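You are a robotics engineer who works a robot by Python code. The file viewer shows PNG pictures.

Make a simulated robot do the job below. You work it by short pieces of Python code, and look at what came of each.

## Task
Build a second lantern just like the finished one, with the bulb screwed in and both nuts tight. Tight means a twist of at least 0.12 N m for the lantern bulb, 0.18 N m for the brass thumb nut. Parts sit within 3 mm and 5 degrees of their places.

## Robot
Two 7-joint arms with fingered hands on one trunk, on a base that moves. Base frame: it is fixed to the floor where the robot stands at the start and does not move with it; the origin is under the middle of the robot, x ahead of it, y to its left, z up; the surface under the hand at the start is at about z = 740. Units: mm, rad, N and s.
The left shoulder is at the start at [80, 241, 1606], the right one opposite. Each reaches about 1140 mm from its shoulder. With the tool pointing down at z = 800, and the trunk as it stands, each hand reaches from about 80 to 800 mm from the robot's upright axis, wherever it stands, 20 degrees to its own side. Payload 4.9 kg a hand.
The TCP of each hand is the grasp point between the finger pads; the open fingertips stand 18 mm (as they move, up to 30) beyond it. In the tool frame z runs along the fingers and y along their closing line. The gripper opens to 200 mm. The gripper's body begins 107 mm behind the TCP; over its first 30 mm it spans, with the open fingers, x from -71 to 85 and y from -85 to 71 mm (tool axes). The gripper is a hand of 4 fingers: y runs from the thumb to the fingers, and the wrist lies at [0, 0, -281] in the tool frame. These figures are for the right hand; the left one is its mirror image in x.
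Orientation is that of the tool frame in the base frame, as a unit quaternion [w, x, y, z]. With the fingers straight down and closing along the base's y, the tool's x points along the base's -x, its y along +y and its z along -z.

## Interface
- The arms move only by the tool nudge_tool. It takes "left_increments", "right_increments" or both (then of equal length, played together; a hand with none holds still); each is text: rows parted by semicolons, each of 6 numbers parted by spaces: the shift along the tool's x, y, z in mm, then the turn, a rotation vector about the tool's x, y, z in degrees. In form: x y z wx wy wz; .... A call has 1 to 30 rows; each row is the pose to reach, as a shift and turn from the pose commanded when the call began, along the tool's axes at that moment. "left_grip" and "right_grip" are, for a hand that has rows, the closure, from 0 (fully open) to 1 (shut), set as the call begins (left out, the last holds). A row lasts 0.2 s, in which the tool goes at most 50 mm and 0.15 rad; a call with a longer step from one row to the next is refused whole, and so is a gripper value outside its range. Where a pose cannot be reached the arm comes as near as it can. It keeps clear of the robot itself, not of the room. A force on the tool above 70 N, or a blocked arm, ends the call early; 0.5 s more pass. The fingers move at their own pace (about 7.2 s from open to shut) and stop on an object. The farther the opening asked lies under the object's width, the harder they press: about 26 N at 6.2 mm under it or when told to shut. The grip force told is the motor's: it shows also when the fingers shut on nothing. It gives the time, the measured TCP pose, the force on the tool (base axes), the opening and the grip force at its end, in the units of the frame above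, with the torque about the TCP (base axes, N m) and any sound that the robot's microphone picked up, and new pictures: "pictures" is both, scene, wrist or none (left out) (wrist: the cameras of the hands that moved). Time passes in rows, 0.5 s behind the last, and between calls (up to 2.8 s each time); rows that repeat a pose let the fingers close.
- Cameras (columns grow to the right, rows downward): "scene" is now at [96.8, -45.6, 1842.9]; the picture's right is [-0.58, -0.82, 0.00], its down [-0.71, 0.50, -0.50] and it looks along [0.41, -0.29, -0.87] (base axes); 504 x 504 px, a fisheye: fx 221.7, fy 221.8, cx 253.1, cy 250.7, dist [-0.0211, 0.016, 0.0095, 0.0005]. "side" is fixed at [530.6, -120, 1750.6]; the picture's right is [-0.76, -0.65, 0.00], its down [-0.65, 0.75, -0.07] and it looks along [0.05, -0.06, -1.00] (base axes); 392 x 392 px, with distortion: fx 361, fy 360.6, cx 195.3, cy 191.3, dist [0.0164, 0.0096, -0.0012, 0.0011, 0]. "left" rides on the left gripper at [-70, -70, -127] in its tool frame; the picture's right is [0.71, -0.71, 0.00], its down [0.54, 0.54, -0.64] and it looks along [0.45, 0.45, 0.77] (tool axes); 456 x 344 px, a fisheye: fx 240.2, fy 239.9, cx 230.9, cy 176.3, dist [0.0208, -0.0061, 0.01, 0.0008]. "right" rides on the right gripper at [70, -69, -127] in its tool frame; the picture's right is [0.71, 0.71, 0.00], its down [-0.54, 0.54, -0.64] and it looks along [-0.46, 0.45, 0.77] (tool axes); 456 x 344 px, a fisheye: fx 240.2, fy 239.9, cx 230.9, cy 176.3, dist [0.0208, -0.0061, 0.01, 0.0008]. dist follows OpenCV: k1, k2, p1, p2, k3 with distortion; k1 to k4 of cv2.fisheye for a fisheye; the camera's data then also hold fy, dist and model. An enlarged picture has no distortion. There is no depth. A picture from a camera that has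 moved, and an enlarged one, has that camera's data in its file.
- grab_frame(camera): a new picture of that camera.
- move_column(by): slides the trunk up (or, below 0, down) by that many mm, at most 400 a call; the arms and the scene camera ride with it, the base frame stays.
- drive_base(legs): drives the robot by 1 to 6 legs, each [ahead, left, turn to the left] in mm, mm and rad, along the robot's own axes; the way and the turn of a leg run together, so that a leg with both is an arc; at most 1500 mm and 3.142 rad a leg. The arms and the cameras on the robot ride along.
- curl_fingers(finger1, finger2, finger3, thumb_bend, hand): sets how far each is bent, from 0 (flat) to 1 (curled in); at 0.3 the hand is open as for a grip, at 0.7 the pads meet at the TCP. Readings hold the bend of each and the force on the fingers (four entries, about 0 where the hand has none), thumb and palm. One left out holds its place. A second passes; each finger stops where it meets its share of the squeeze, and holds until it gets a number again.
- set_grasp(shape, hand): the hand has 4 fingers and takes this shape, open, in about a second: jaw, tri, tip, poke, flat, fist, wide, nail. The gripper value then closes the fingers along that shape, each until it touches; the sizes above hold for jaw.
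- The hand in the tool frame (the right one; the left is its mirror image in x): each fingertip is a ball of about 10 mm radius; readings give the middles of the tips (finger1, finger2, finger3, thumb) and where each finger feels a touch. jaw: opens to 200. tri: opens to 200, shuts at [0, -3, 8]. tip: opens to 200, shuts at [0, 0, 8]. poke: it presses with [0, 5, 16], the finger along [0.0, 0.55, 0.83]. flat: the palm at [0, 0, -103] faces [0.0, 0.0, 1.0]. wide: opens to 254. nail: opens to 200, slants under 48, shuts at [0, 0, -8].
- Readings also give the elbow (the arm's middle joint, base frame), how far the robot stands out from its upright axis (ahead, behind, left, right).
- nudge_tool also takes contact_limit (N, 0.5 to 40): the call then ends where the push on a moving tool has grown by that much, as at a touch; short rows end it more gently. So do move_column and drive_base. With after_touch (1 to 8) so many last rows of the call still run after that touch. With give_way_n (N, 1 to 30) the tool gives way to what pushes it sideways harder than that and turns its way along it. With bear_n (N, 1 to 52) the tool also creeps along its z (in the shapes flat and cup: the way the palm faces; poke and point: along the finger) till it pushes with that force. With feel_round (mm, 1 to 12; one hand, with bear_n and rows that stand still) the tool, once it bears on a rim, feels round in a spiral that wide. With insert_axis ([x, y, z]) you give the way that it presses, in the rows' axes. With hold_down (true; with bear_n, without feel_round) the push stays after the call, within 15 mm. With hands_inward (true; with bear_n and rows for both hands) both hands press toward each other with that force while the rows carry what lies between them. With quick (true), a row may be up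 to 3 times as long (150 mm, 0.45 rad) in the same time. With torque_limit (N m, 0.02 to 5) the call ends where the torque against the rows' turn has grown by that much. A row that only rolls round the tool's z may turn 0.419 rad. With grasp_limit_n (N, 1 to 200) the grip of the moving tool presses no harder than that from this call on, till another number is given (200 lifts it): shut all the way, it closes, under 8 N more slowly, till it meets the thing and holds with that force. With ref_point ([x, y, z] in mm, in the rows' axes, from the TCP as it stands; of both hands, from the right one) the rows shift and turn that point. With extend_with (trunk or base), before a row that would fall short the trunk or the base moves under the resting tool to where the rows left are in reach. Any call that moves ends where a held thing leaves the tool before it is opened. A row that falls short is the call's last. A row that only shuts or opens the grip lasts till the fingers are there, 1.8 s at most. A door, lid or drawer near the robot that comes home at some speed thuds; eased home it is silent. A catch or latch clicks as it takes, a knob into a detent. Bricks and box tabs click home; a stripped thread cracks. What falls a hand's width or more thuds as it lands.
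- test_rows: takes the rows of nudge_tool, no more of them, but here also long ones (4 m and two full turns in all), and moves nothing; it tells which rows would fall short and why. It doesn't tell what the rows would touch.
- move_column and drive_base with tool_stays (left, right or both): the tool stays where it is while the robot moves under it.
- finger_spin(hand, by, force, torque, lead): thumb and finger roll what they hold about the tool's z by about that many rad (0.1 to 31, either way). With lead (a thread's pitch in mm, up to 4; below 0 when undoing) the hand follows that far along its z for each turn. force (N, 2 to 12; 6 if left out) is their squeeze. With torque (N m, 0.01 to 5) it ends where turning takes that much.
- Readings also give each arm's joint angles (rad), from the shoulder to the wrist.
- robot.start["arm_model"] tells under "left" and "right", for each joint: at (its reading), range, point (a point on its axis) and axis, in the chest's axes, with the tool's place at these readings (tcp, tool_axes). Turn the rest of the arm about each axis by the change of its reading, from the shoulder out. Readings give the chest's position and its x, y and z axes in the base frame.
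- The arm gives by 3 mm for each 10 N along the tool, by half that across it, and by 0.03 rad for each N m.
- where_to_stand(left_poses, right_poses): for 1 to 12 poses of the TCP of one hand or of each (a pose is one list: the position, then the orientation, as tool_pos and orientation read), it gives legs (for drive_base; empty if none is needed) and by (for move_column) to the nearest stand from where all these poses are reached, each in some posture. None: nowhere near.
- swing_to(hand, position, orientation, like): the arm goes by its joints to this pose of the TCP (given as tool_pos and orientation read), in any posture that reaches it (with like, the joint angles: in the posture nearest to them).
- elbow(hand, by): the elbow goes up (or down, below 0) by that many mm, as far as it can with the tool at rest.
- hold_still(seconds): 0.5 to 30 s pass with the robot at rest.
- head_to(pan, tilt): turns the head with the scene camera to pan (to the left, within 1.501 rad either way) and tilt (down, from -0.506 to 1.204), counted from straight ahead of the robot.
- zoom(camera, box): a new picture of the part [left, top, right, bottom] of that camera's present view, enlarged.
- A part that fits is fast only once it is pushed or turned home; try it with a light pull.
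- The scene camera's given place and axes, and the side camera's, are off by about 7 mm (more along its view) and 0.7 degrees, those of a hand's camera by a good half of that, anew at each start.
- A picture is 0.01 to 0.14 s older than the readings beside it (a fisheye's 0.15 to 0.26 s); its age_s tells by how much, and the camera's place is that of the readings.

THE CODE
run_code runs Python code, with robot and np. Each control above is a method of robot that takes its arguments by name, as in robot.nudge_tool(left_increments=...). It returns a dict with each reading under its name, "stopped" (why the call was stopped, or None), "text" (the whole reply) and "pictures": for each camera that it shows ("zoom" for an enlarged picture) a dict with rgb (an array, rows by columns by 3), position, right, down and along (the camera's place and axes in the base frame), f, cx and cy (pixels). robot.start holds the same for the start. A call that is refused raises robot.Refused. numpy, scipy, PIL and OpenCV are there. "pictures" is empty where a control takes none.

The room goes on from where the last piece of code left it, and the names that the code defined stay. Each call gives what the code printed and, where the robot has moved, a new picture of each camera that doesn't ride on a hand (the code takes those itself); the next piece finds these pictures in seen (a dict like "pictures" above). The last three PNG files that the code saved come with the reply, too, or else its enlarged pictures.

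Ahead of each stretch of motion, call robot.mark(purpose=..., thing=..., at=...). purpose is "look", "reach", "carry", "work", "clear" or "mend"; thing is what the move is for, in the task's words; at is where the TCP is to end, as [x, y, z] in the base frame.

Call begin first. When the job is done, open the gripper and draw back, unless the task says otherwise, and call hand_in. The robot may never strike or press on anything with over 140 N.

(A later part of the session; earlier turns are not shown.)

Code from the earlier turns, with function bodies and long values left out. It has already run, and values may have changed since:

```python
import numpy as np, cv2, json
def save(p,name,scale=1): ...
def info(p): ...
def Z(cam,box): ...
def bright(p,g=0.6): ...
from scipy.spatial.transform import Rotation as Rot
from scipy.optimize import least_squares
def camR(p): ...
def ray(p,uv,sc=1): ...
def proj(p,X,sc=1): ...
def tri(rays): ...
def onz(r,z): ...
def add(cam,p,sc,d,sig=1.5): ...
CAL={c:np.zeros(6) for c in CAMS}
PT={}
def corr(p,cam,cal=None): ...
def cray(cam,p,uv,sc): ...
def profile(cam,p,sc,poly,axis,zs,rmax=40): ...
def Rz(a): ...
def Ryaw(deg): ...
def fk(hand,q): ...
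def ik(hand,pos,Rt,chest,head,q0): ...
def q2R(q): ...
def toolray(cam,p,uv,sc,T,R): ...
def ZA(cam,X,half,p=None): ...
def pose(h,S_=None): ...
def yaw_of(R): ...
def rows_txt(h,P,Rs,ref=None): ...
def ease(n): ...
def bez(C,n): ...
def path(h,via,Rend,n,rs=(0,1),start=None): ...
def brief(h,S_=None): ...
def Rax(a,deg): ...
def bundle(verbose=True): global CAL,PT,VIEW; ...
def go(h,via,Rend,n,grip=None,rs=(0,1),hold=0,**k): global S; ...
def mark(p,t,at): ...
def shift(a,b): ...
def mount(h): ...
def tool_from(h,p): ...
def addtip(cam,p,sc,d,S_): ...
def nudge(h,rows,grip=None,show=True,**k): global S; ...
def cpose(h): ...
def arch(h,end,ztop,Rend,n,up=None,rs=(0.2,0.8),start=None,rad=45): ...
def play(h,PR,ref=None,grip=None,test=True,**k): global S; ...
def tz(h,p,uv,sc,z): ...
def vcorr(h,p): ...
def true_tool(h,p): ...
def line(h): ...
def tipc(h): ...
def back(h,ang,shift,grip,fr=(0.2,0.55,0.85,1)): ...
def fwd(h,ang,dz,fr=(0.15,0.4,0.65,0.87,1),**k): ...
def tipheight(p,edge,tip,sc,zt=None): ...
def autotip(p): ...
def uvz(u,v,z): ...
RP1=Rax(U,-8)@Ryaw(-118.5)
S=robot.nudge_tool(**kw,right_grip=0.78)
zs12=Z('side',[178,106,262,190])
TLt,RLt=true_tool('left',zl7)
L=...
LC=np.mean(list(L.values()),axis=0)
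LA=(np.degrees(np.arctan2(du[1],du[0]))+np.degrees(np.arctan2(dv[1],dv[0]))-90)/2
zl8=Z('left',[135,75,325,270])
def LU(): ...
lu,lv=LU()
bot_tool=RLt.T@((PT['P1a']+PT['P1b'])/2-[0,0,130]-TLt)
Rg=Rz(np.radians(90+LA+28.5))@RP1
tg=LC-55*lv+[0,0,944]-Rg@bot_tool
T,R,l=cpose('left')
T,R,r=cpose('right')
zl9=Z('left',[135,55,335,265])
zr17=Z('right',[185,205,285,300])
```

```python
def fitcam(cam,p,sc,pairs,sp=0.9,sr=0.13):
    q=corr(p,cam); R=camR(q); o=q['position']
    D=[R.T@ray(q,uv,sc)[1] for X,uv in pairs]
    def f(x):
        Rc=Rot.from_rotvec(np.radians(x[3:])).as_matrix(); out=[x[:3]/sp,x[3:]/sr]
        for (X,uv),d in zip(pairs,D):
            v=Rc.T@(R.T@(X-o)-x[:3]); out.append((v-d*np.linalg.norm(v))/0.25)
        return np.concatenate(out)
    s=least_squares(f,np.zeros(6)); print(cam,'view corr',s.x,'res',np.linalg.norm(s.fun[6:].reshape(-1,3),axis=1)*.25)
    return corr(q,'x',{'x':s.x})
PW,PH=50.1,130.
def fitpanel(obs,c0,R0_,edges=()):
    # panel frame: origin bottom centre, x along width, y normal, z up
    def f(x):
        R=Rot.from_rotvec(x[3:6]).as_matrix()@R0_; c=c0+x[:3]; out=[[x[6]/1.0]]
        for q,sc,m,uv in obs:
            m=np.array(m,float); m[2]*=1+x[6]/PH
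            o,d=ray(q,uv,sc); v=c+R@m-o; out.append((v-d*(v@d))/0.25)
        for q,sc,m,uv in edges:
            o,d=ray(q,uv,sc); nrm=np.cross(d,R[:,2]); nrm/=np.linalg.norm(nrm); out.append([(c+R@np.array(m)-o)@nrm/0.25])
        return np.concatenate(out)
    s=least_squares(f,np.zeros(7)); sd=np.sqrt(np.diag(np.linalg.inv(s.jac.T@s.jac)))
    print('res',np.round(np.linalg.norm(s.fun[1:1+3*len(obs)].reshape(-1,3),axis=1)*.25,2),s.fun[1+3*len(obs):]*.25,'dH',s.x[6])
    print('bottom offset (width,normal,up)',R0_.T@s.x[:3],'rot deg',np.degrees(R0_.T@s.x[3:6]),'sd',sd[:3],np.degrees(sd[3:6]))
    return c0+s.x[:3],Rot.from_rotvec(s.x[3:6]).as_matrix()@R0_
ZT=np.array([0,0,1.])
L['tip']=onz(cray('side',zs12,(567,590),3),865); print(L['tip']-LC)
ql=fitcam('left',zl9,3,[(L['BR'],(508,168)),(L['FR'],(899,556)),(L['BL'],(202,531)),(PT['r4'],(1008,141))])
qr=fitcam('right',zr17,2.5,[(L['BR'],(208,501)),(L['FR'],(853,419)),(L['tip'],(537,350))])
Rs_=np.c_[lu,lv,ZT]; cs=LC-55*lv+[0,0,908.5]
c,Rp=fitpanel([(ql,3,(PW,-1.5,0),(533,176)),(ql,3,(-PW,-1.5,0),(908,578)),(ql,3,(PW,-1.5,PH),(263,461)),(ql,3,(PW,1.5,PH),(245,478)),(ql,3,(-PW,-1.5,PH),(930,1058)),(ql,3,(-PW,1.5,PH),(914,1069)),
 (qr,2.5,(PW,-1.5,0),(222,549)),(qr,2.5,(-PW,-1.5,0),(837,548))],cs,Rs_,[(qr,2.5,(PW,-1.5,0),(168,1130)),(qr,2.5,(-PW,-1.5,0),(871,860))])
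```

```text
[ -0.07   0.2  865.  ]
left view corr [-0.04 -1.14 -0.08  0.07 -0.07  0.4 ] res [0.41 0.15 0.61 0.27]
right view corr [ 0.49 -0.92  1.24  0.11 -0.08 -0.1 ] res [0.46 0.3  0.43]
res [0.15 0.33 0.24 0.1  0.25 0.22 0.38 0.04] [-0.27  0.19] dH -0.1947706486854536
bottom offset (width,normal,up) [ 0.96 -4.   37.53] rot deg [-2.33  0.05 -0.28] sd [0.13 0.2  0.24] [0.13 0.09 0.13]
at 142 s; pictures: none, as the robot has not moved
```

```python
def align_rows(h,TR,c,Rp,cs,Rs_,hs,fs):
    T,R=TR; w=Rot.from_matrix(Rs_@Rp.T).as_rotvec(); P=[];RR=[]
    for hh,f in zip(hs,fs):
        D=Rot.from_rotvec(w*f).as_matrix(); cc=c+(cs-c)*f; cc[2]=cs[2]+hh
        P.append(cc+D@(T-c)); RR.append(D@R)
    return P,RR
def tool_of(h,q):
    c=CAL[h]; Rn=camR(q)@Rot.from_rotvec(np.radians(c[3:])).as_matrix().T
    return tool_from(h,dict(position=q['position']-Rn@c[:3],right=Rn[:,0],down=Rn[:,1],along=Rn[:,2]))
TRl=tool_of('left',ql)
PR=align_rows('left',TRl,c,Rp,cs,Rs_,[36,33,29,24,17,10,6,4],[.3,.7,1,1,1,1,1,1])
mark('carry','blossom panel',PR[0][-1]-[0,0,134])
play('left',PR,ref=TRl,contact_limit=3)
zl10=Z('left',[135,55,335,265]); save(bright(zl10),'b.png',3)
zr18=Z('right',[185,205,285,300]); save(bright(zr18),'c.png',2.5)
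```

```text
t 144.3 stopped: None | pos [ 571.5 -334.3 1028.8] yaw -28.2 z-axis [ 144.  -34. -989.] | F [0.2, 0.2, -0.3] M [0.01, 0.03, -0.02] | w 0.0 ff 14.0 [0.0, 12.4, 0.0, 0.0, 12.4, 0.0]
   tips [[-115.0, -0.2, 5.7], [0.0, 8.0, 8.2], [114.7, -0.2, 5.7], [-0.3, -7.5, 6.8]] q [-0.367, 0.051, -0.211, 1.981, -0.101, -1.92, 2.058] chest z 1604.8
   extra {'left_touch': [None, [0.4, 1.6, 7.4], None, [0.2, 0.0, 7.1]], "left joints allow a turn about the tool's z of": [5.061, -0.873]}
at 144 s; pictures: scene, side, b.png, c.png
```

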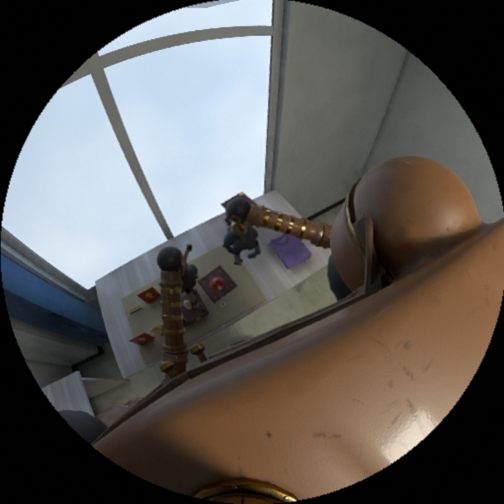

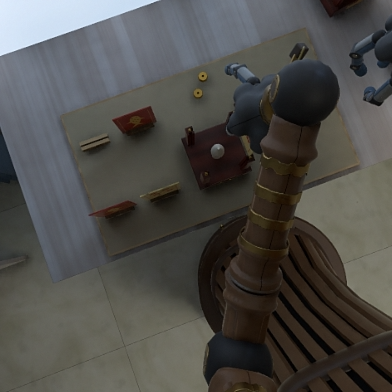

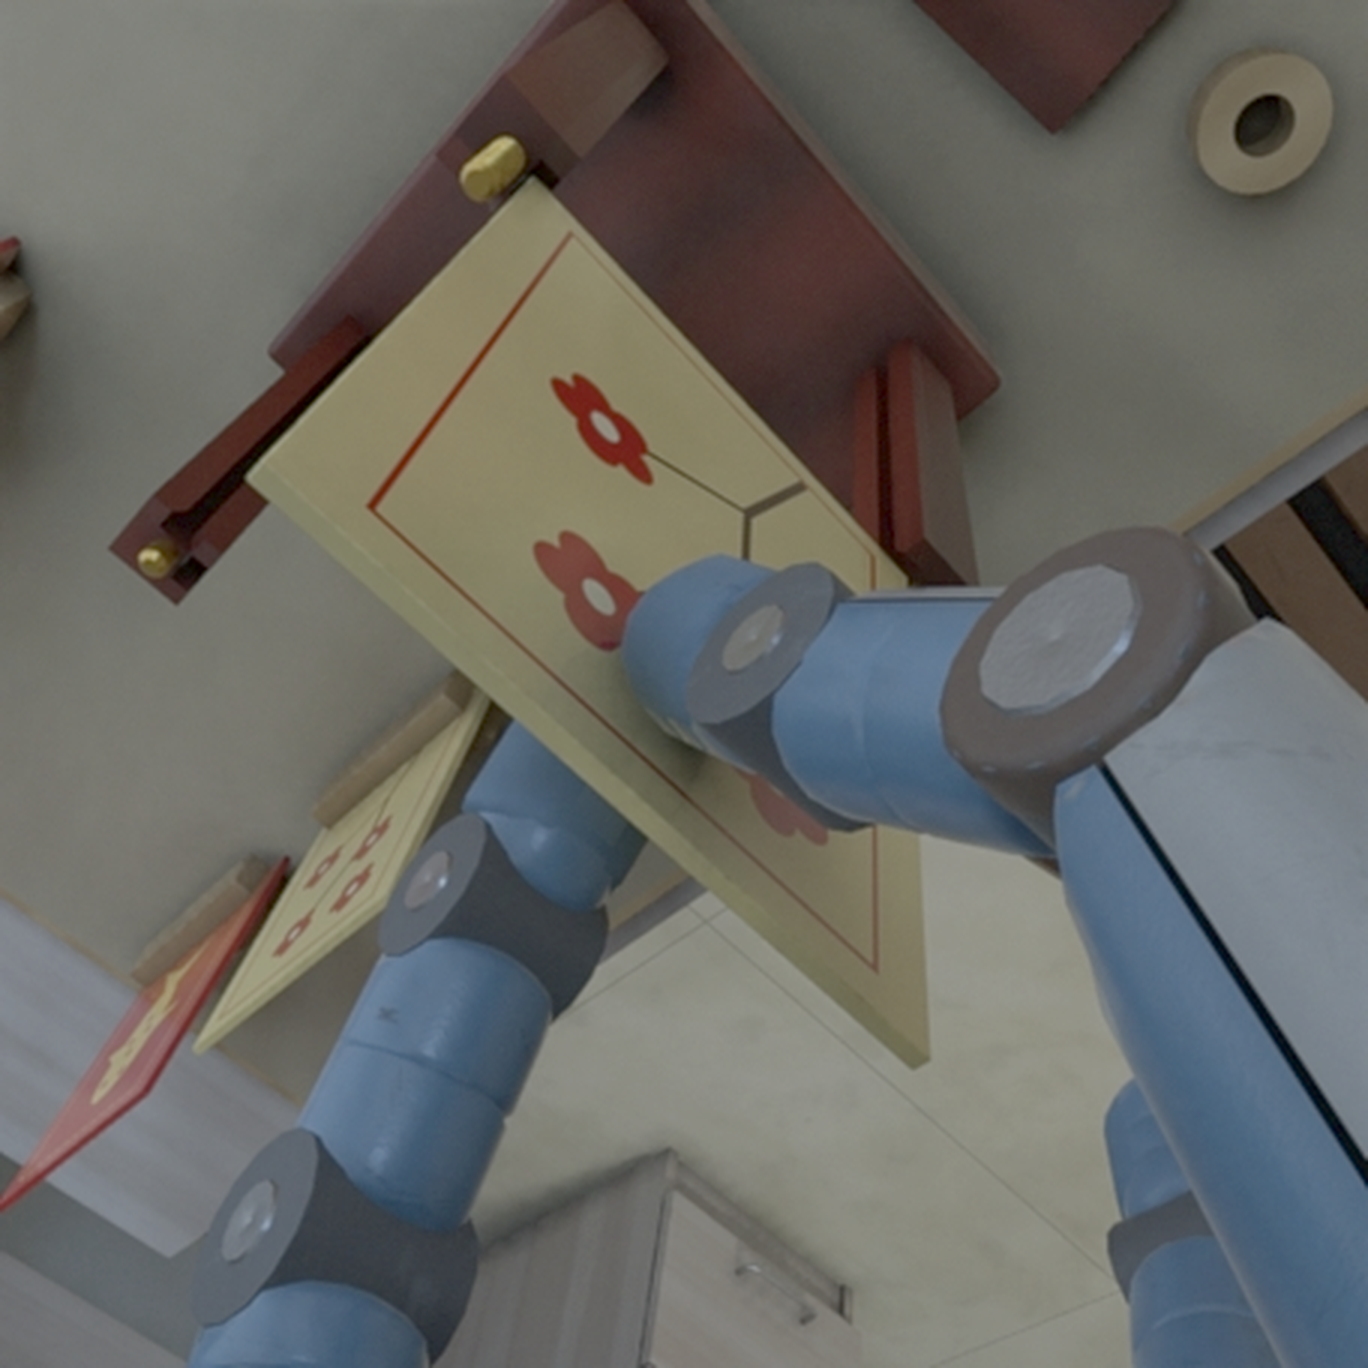

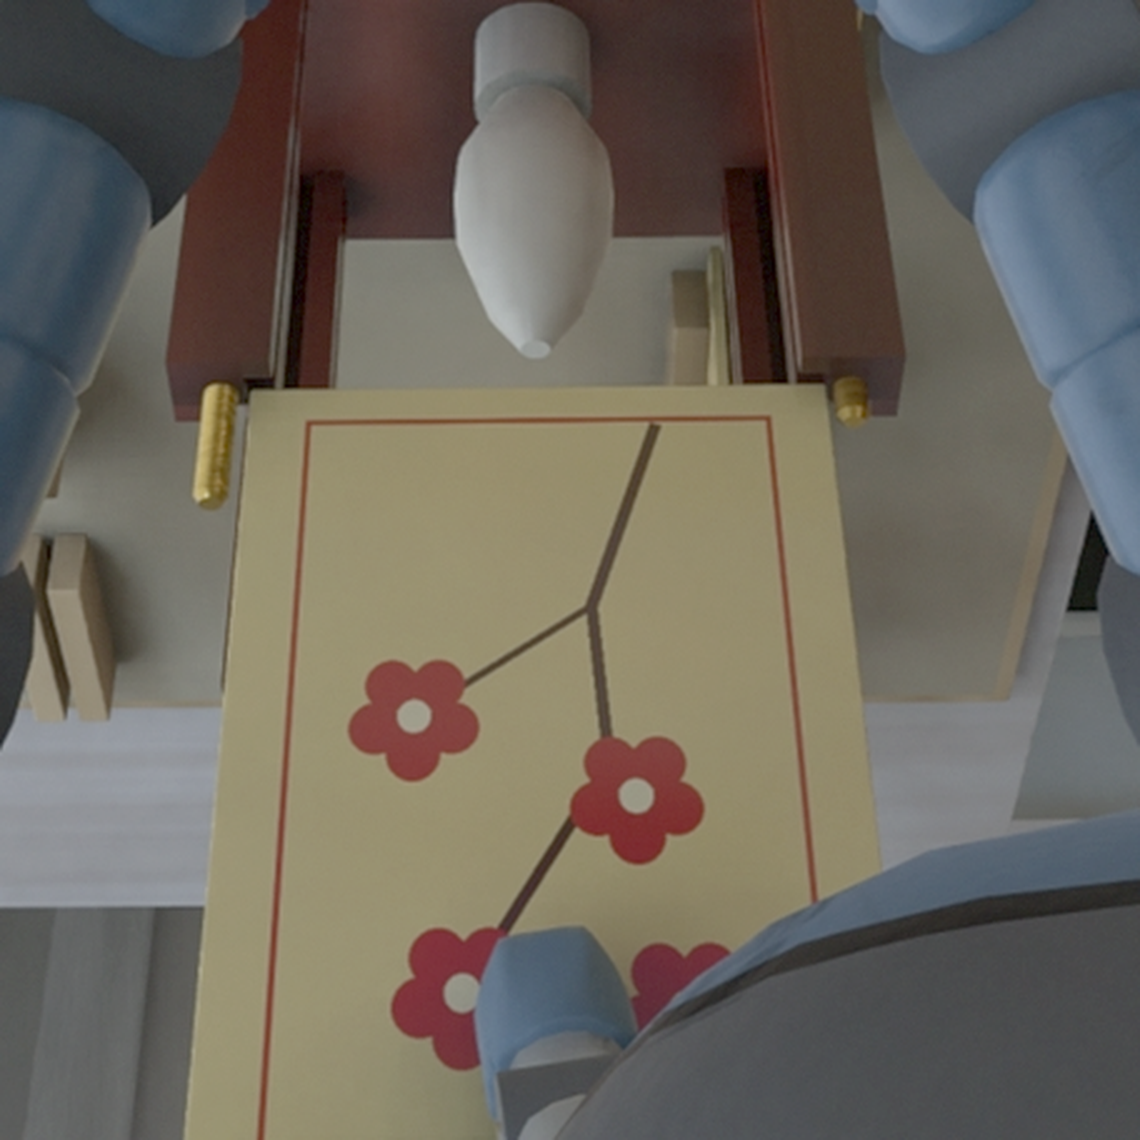

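```python
ql=fitcam('left',zl10,3,[(L['BR'],(478,180)),(L['BL'],(152,563)),(PT['r4'],(1055,134)),(PT['P4a'],(198,1052)),(PT['P3b'],(150,1092))])
c,Rp=fitpanel([(ql,3,(PW,-1.5,0),(533,176)),(ql,3,(-PW,-1.5,0),(908,578)),(ql,3,(PW,-1.5,PH),(263,461)),(ql,3,(PW,1.5,PH),(245,478)),(ql,3,(-PW,-1.5,PH),(930,1058)),(ql,3,(-PW,1.5,PH),(914,1069)),
 (qr,2.5,(PW,-1.5,0),(250,390)),(qr,2.5,(-PW,-1.5,0),(825,383))],cs,Rs_,[(qr,2.5,(PW,-1.5,0),(184,1130)),(qr,2.5,(-PW,-1.5,0),(879,855))])
```

```text
left view corr [ 1.6   0.38 -1.36  0.08 -0.07  0.04] res [0.21 0.29 0.34 0.09 0.42]
res [0.21 0.44 0.24 0.13 0.25 0.22 0.34 0.31] [-0.26 -0.02] dH 0.35422051467694415
bottom offset (width,normal,up) [-0.54  0.47  3.65] rot deg [-0.14 -0.2  -0.03] sd [0.14 0.21 0.27] [0.12 0.08 0.13]
at 144 s; pictures: none, as the robot has not moved
```

```python
TRl=tool_of('left',ql)
hs=[2,0,-3,-7,-15,-30,-50,-70,-90,-110,-122,-127,-129.5,-131.5,-133.5]
PR=align_rows('left',TRl,c,Rp,cs,Rs_,hs,[.6]+[1]*14)
play('left',PR,ref=TRl,contact_limit=3)
T,R,l=cpose('left'); print(PR[0][-1])
save(bright(l),'b.png',2)
zr19=Z('right',[180,170,290,280]); save(bright(zr19),'c.png',2.5)
```

```text
t 150.8 stopped: stopped in row 14 (left hand): the force on the tool changed by as much as was asked; the commanded pose now lies on the row's line, as far along as the tool got | pos [ 569.9 -335.6  897.2] yaw -28.3 z-axis [ 141.  -28. -990.] | F [-0.1, -0.2, -1.1] M [-0.01, -0.01, -0.03] | w 0.3 ff 13.8 [0.0, 13.0, 0.0, 0.1, 12.9, 0.0]
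   tips [[-115.0, -0.2, 5.7], [0.0, 8.0, 8.2], [114.7, -0.2, 5.7], [-0.3, -7.5, 6.8]] q [-0.361, -0.002, -0.209, 1.716, -0.106, -1.614, 2.08] chest z 1604.8
   extra {'left_touch': [None, [-1.0, 2.4, 6.5], None, [-0.3, -1.1, 6.9]], "left joints allow a turn about the tool's z of": [5.061, -0.873], 'stopped in row 14 (left hand)': "the force on the tool changed by as much as was asked; the commanded pose now lies on the row's line, as far along as the tool got"}
   cam-pose [ 569.81 -335.25  899.55] yaw -28.34 z-axis [ 141.  -28. -990.]
[ 571.06 -336.19  892.93]
at 151 s; pictures: scene, side, b.png, c.png
```

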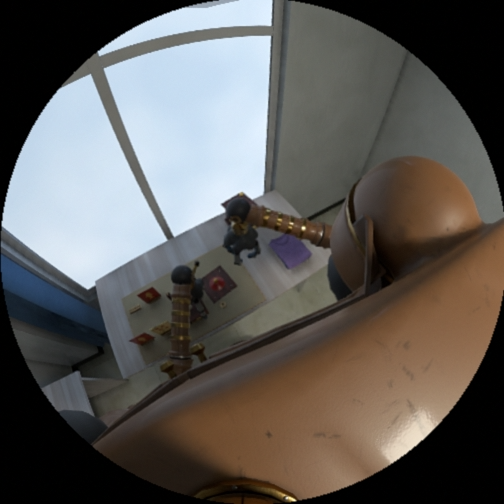

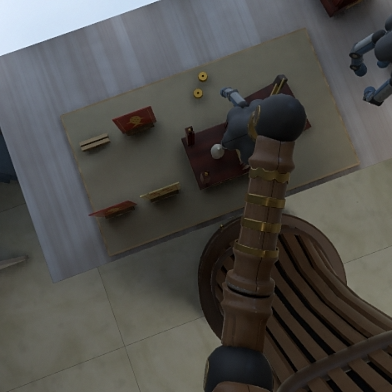

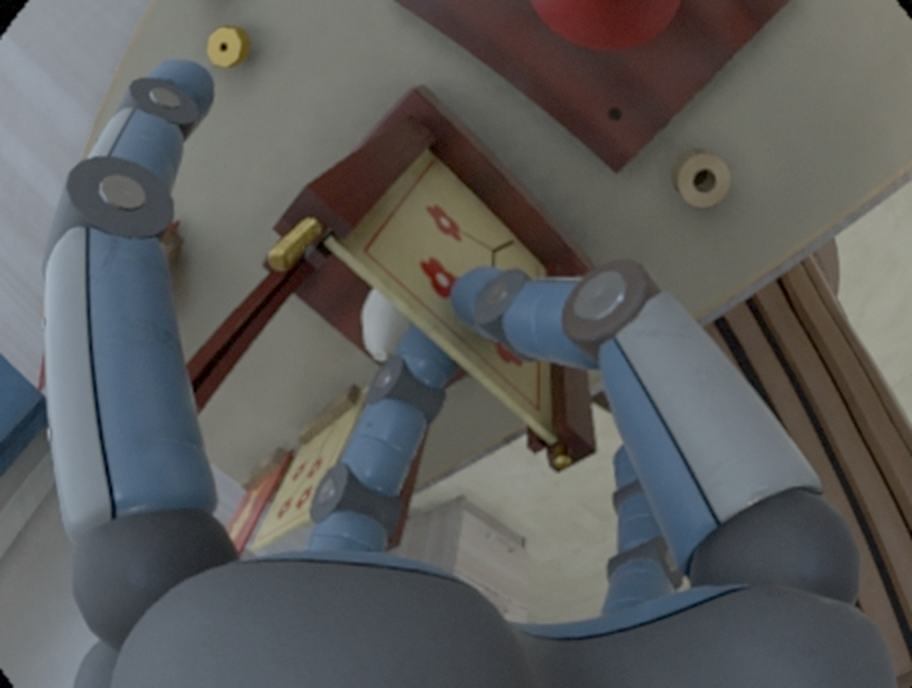

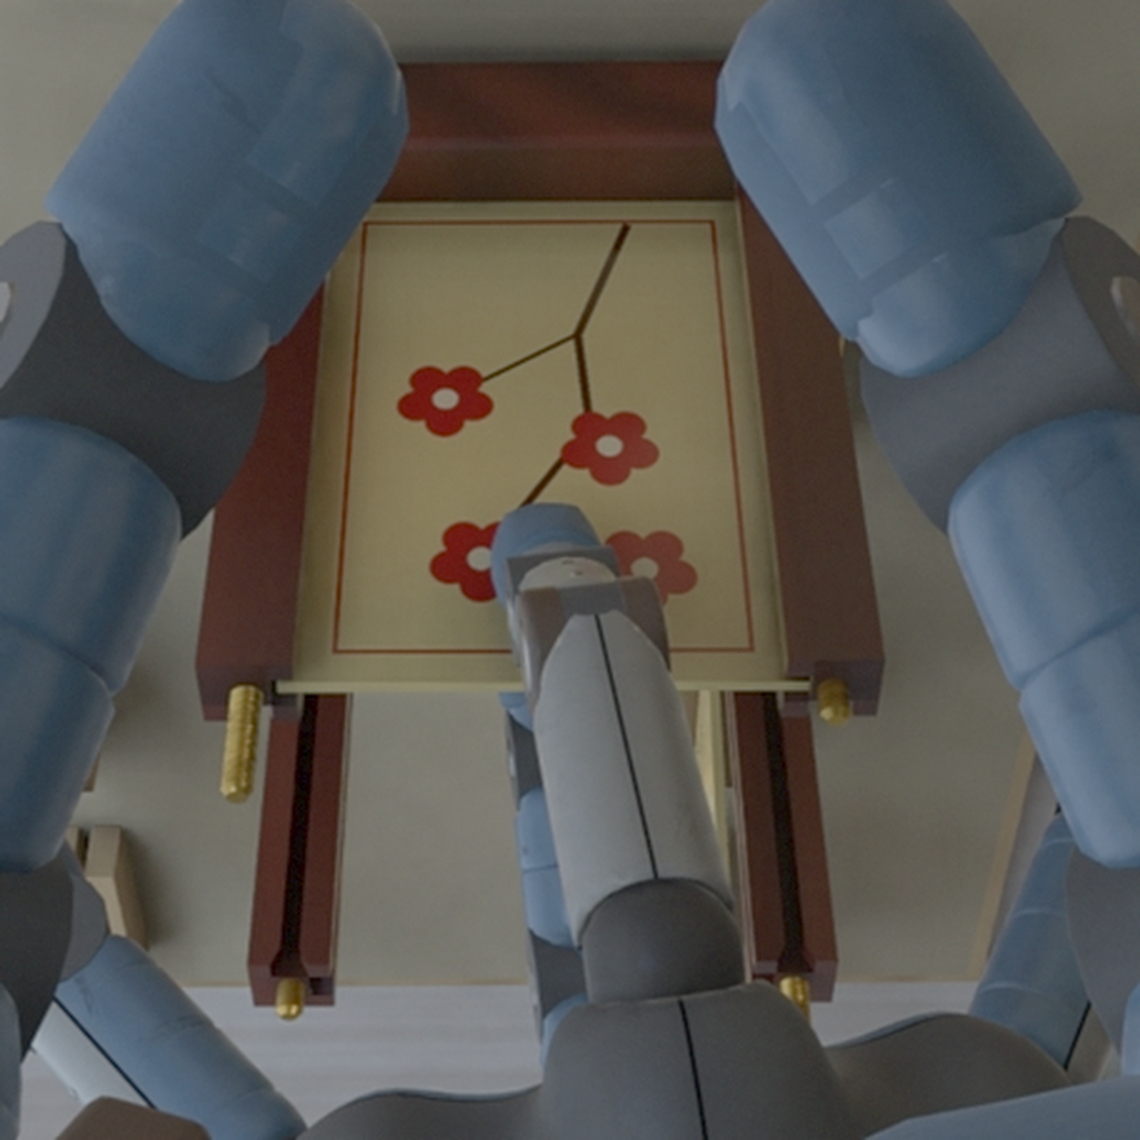

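```python
def est(h):
    p=robot.grab_frame(camera=h)['pictures'][h]; T,R=tool_from(h,p); T2,R2=pose(h)
    return (T+T2)/2,R@Rot.from_rotvec(Rot.from_matrix(R.T@R2).as_rotvec()/2).as_matrix()
def release_to(h,tg,ztop,Rg,n,grip,rs=(0.15,0.85),rad=50):
    ref=est(h); P,Rs=arch(h,tg,ztop,Rg,n,start=ref,rs=rs,rad=rad)
    return play(h,([ref[0]]+list(P),[ref[1]]+Rs),ref=ref,grip=grip)
P2=(PT['P2a']+PT['P2b'])/2
tg=P2+[0,0,-18]-RP1@[0,0.3,8]
mark('reach','fish panel',tg)
release_to('left',tg,985,RP1,25,0.87,rs=(0.12,0.92))
T,R,l=cpose('left'); print(tg)
zl11=Z('left',[135,75,325,270]); save(bright(zl11),'b.png',3)
```

```text
t 157.3 stopped: None | pos [ 816.7 -208.9  867.9] yaw -118.1 z-axis [ -63. -119. -991.] | F [-0.1, 0.2, 0.0] M [0.02, 0.04, -0.01] | w 25.8 ff 0.1 [0.0, 0.1, 0.1, 0.0, 0.0, 0.0]
   tips [[-146.0, -0.5, -12.8], [-0.2, 23.0, 8.1], [145.6, -0.1, -12.8], [-0.6, -23.1, 7.8]] q [0.07, 0.316, -0.047, 1.243, 0.154, -1.564, -0.072] chest z 1604.9
   extra {"left joints allow a turn about the tool's z of": [3.142, -3.142]}
   cam-pose [ 817.48 -209.13  867.68] yaw -118.07 z-axis [ -63. -122. -991.]
[ 815.87 -209.07  866.5 ]
at 157 s; pictures: scene, side, b.png
```

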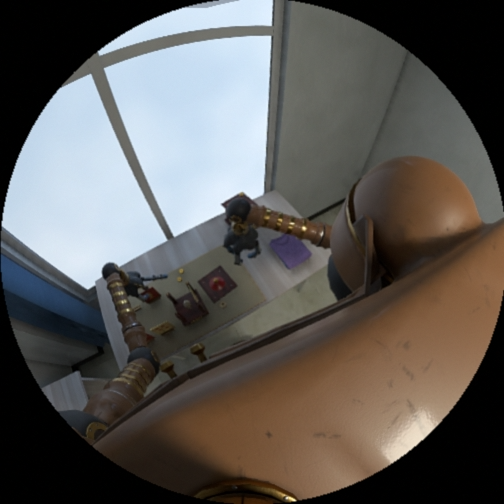

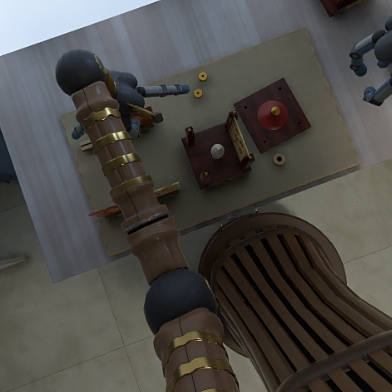

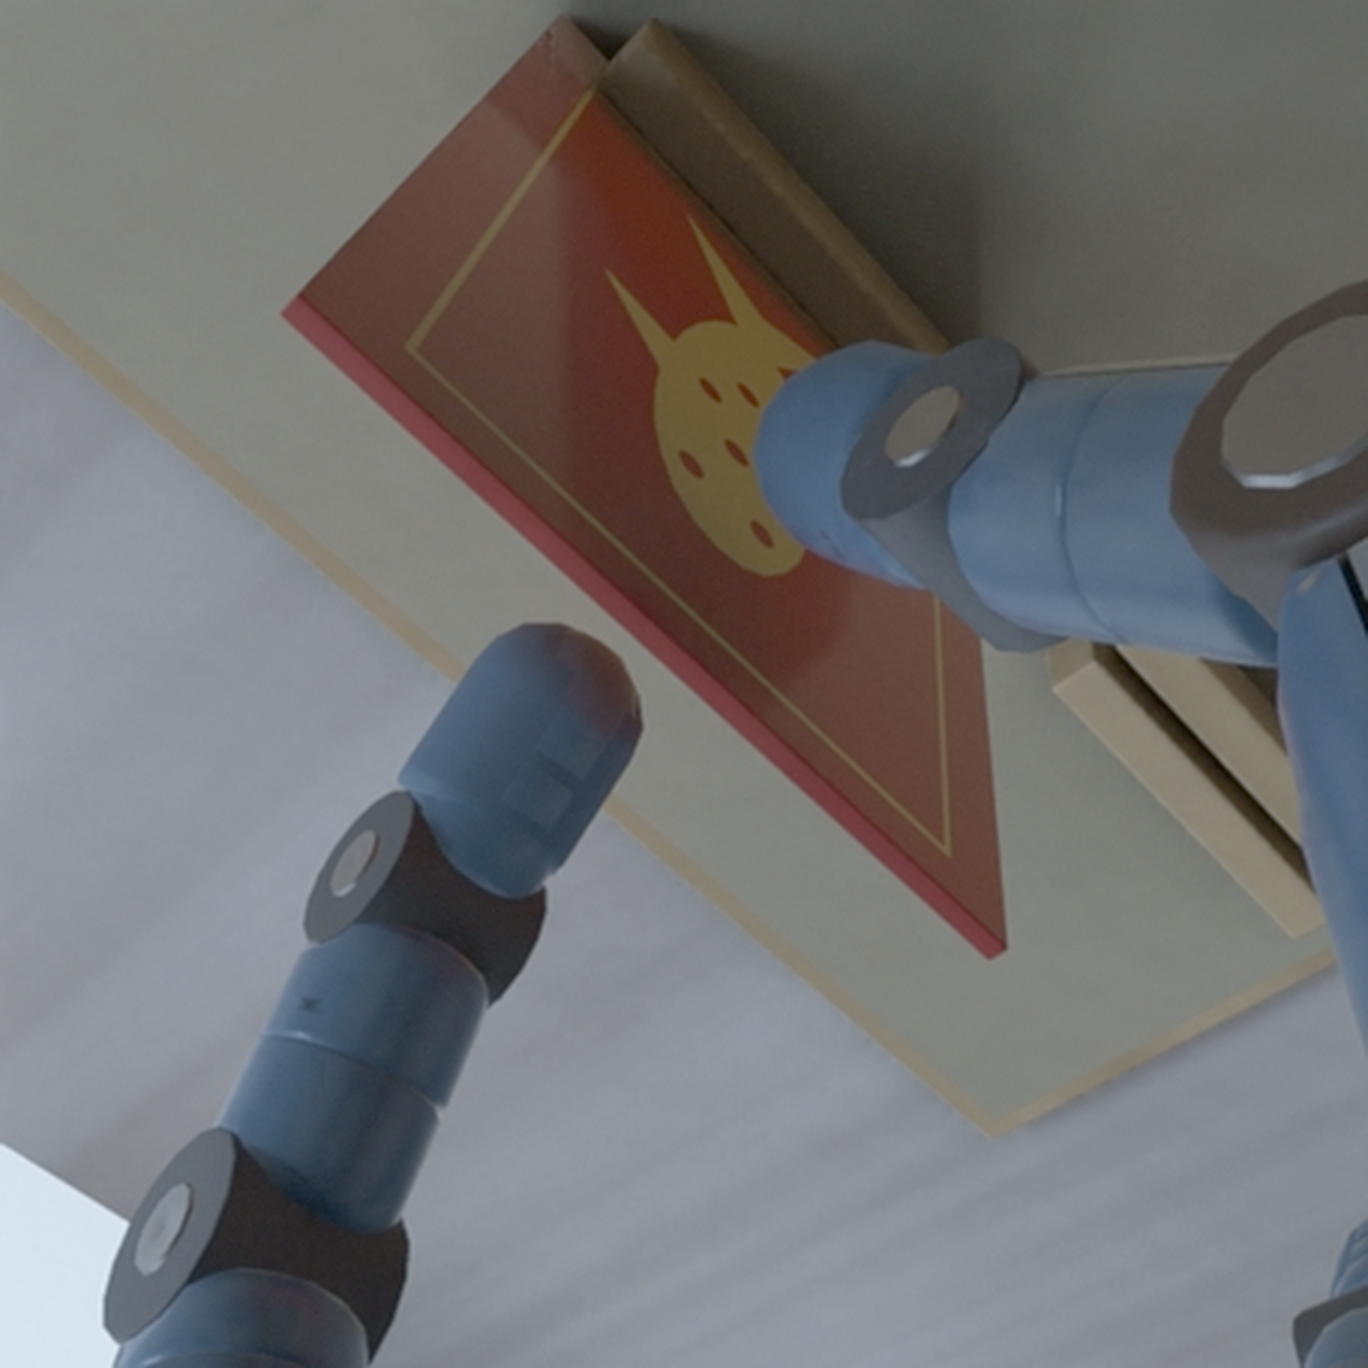

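```python
Rin=TRl[1].T@Rp; cin=TRl[1].T@(c-TRl[0]); print(cin)   # panel in the tool, from the first one
def panel_target(side,h=37):
    lu,lv=LU()
    x,y,pos={'right':(lu,lv,-55*lv),'left':(lu,lv,55*lv),'back':(-lv,lu,55*lu),'front':(-lv,lu,-55*lu)}[side]
    Rs_=np.c_[x,y,ZT]; cs=LC+pos+[0,0,908.5]; Rg=Rs_@Rin.T
    return cs,Rs_,cs+[0,0,h]-Rg@cin,Rg
nudge('left',[[0]*6],grip=1,grasp_limit_n=14)
cs,Rs_,tg,Rg=panel_target('back')
assert S['left_finger forces'][1]>5
mark('carry','fish panel',tg-[0,0,166])
ref=est('left')
play('left',arch('left',tg,tg[2]+7,Rg,17,start=ref,rs=(0.15,1),rad=60),ref=ref)
T,R,l=cpose('left')
zl12=Z('left',[135,45,345,265]); save(bright(zl12),'b.png',3)
zr20=Z('right',[180,205,280,300]); save(bright(zr20),'c.png',2.5)
zs13=Z('side',[178,96,262,180]); save(bright(zs13),'a.png',2.5)
```

```text
[ 15.58  -3.77 116.84]
t 158.6 stopped: None | pos [ 816.9 -209.1  867.4] yaw -118.6 z-axis [ -65. -117. -991.] | F [-0.4, 0.3, 0.1] M [0.01, 0.03, -0.03] | w 0.1 ff 13.7 [0.0, 6.4, 0.1, 0.0, 6.5, 0.0]
   tips [[-145.8, -0.9, -11.0], [-0.4, 9.8, 7.5], [145.2, -0.4, -12.0], [-0.3, -7.8, 8.3]] q [0.07, 0.318, -0.049, 1.239, 0.154, -1.562, -0.079] chest z 1604.9
   extra {'left_mean force': [0.16, 0.02, 0.02], 'left_touch': [None, [0.4, 3.2, 7.5], None, [-0.1, 0.0, 8.1]], 'right_mean force': [-0.32, -0.27, -0.14], "left joints allow a turn about the tool's z of": [3.142, -3.142]}
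t 162.6 stopped: None | pos [ 645.5 -309.8 1063. ] yaw -117.9 z-axis [ -30. -144. -989.] | F [-0.5, 0.7, -0.9] M [0.0, 0.02, -0.01] | w 0.1 ff 13.7 [0.0, 13.5, 0.0, 0.0, 13.6, 0.1]
   tips [[-117.0, 0.2, 6.3], [-0.4, 9.8, 7.5], [117.5, -0.6, 6.0], [0.2, -6.9, 7.9]] q [0.262, 0.192, -0.623, 1.936, 0.257, -1.993, 0.428] chest z 1604.3
   extra {'left_touch': [None, [0.3, 3.1, 8.5], None, [-0.1, 0.1, 8.1]], "left joints allow a turn about the tool's z of": [4.363, -2.618]}
   cam-pose [ 646.29 -311.05 1063.54] yaw -118.04 z-axis [ -30. -145. -989.]
at 163 s; pictures: scene, side, b.png, c.png, a.png
```

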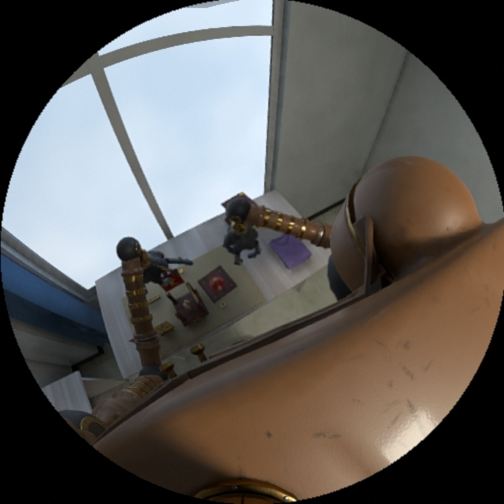

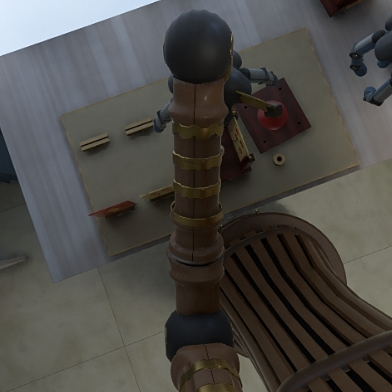

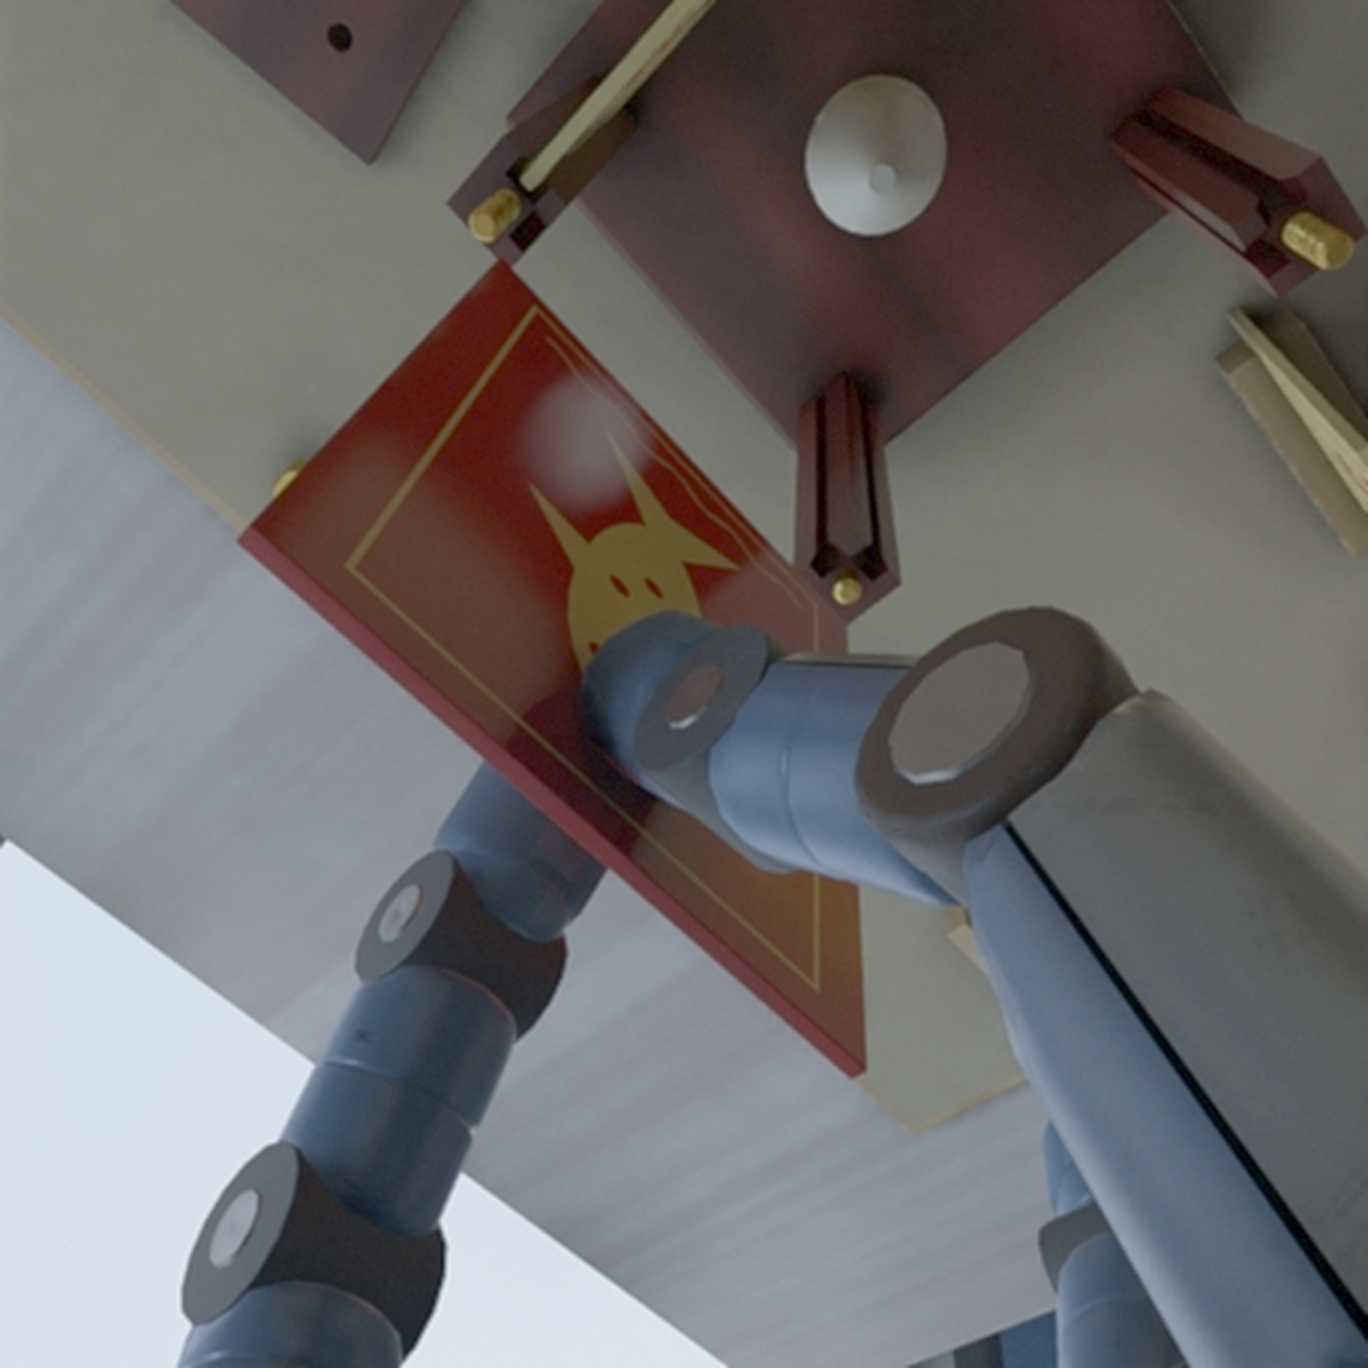

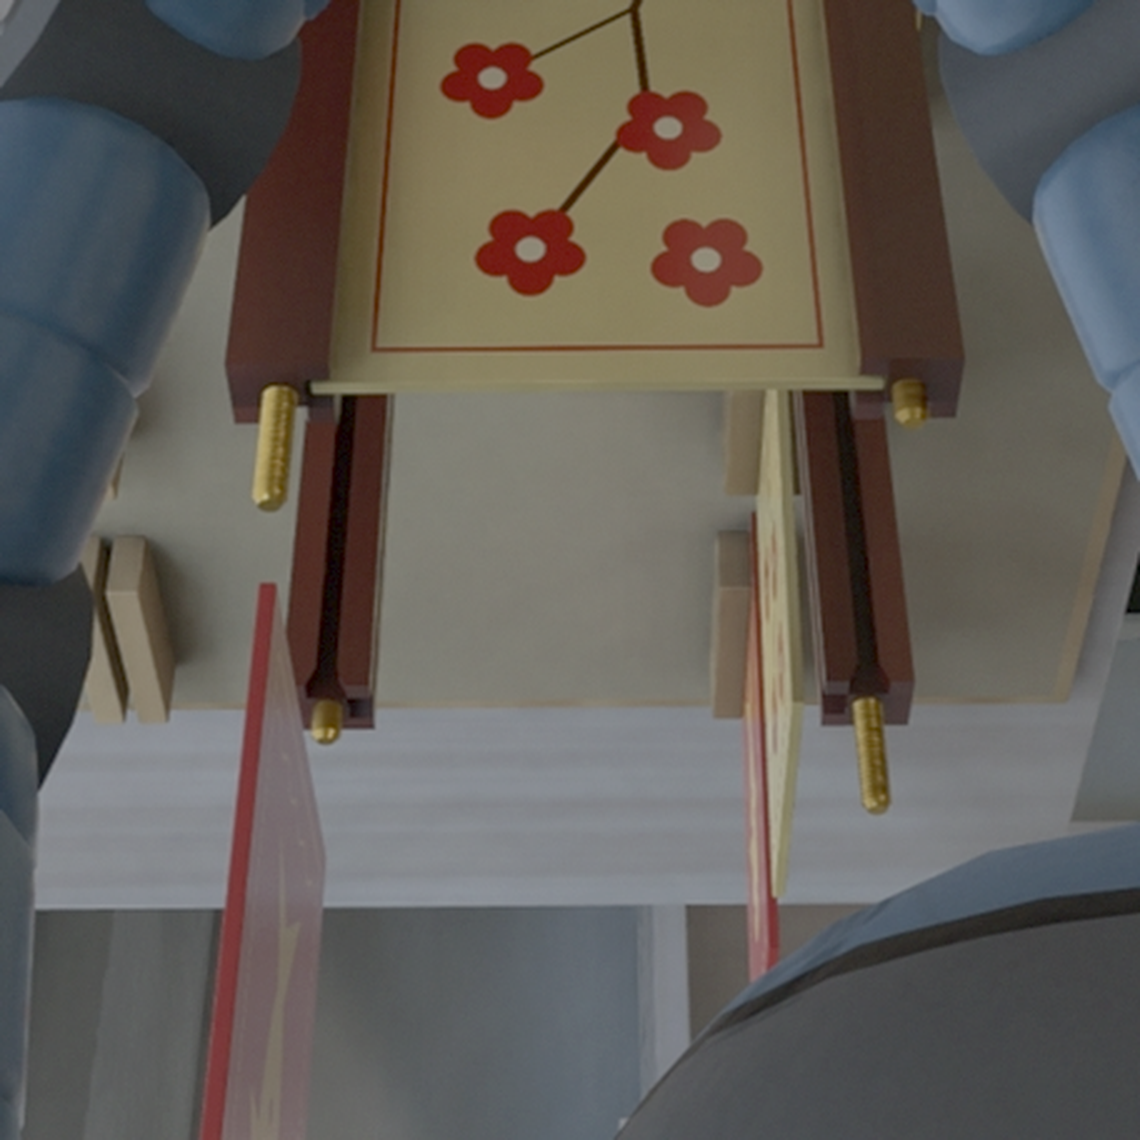

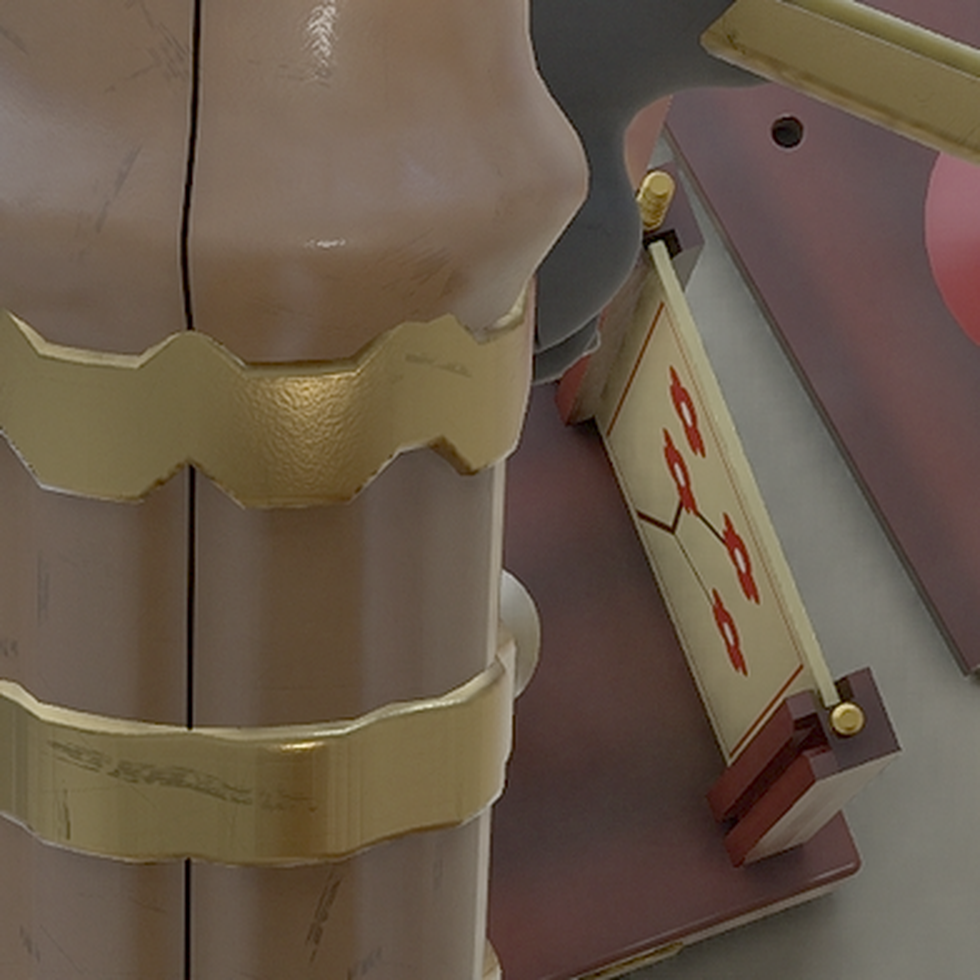

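```python
print(onz(cray('side',zs13,(659,185),2.5),L['BR'][2])-L['BR'],onz(cray('side',zs13,(848,717),2.5),L['FR'][2])-L['FR'])
ql=fitcam('left',zl12,3,[(L['BR'],(483,228)),(L['BL'],(847,595)),(L['FL'],(1335,251)),(L['tip'],(882,179)),(PT['h1'],(340,38)),(PT['r1'],(372,165))])
qr=fitcam('right',zr20,2.5,[(L['BR'],(268,504)),(L['FR'],(912,422)),(L['BL'],(325,740)),(L['FL'],(877,809))])
lobs=[((PW,-1.5,0),(502,258)),((-PW,-1.5,0),(848,622)),((PW,-1.5,PH),(253,525)),((PW,1.5,PH),(237,541)),((-PW,-1.5,PH),(867,1069)),((-PW,1.5,PH),(852,1079))]
c,Rp=fitpanel([(ql,3,m,uv) for m,uv in lobs]+[(qr,2.5,(PW,-1.5,0),(277,584)),(qr,2.5,(PW,1.5,0),(259,584)),(qr,2.5,(-PW,-1.5,0),(327,860))],cs,Rs_,[(qr,2.5,(PW,1.5,0),(201,1130)),(qr,2.5,(-PW,-1.5,0),(303,1130))])
```

```text
[-0.02  0.05  0.  ] [-0.04  0.12  0.  ]
left view corr [ 1.81 -1.02 -0.34 -0.1  -0.04  0.06] res [0.44 0.46 0.4  0.12 0.32 0.57]
right view corr [ 0.41 -1.01  0.91  0.15 -0.05 -0.01] res [0.37 0.34 0.05 0.24]
res [0.18 0.58 0.07 0.29 0.12 0.34 0.05 0.02 0.28] [-0.25 -0.6 ] dH -0.48465807140031986
bottom offset (width,normal,up) [-1.34 -0.56 35.56] rot deg [-0.02 -0.3   0.41] sd [0.14 0.15 0.18] [0.09 0.11 0.1 ]
at 163 s; pictures: none, as the robot has not moved
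```

```python
TRl=tool_of('left',ql)
PR=align_rows('left',TRl,c,Rp,cs,Rs_,[33,28,22,15,8,4],[.5,1,1,1,1,1])
play('left',PR,ref=TRl,contact_limit=3)
zl13=Z('left',[135,45,345,265]); save(bright(zl13),'b.png',3)
zr21=Z('right',[180,205,280,300]); save(bright(zr21),'c.png',2.5)
```

```text
t 164.4 stopped: None | pos [ 647.1 -312.  1031. ] yaw -118.5 z-axis [ -27. -139. -990.] | F [-0.3, 0.2, -0.5] M [0.02, -0.04, -0.01] | w 0.1 ff 14.0 [0.0, 13.6, 0.0, 0.0, 13.6, 0.0]
   tips [[-117.0, 0.2, 6.3], [-0.4, 9.8, 7.5], [117.5, -0.6, 6.0], [0.2, -6.9, 7.9]] q [0.264, 0.166, -0.627, 1.885, 0.225, -1.923, 0.393] chest z 1604.3
   extra {'left_touch': [None, [-0.1, 2.4, 8.5], None, [-0.5, -0.4, 7.5]], "left joints allow a turn about the tool's z of": [4.538, -2.618]}
at 164 s; pictures: scene, side, b.png, c.png
```

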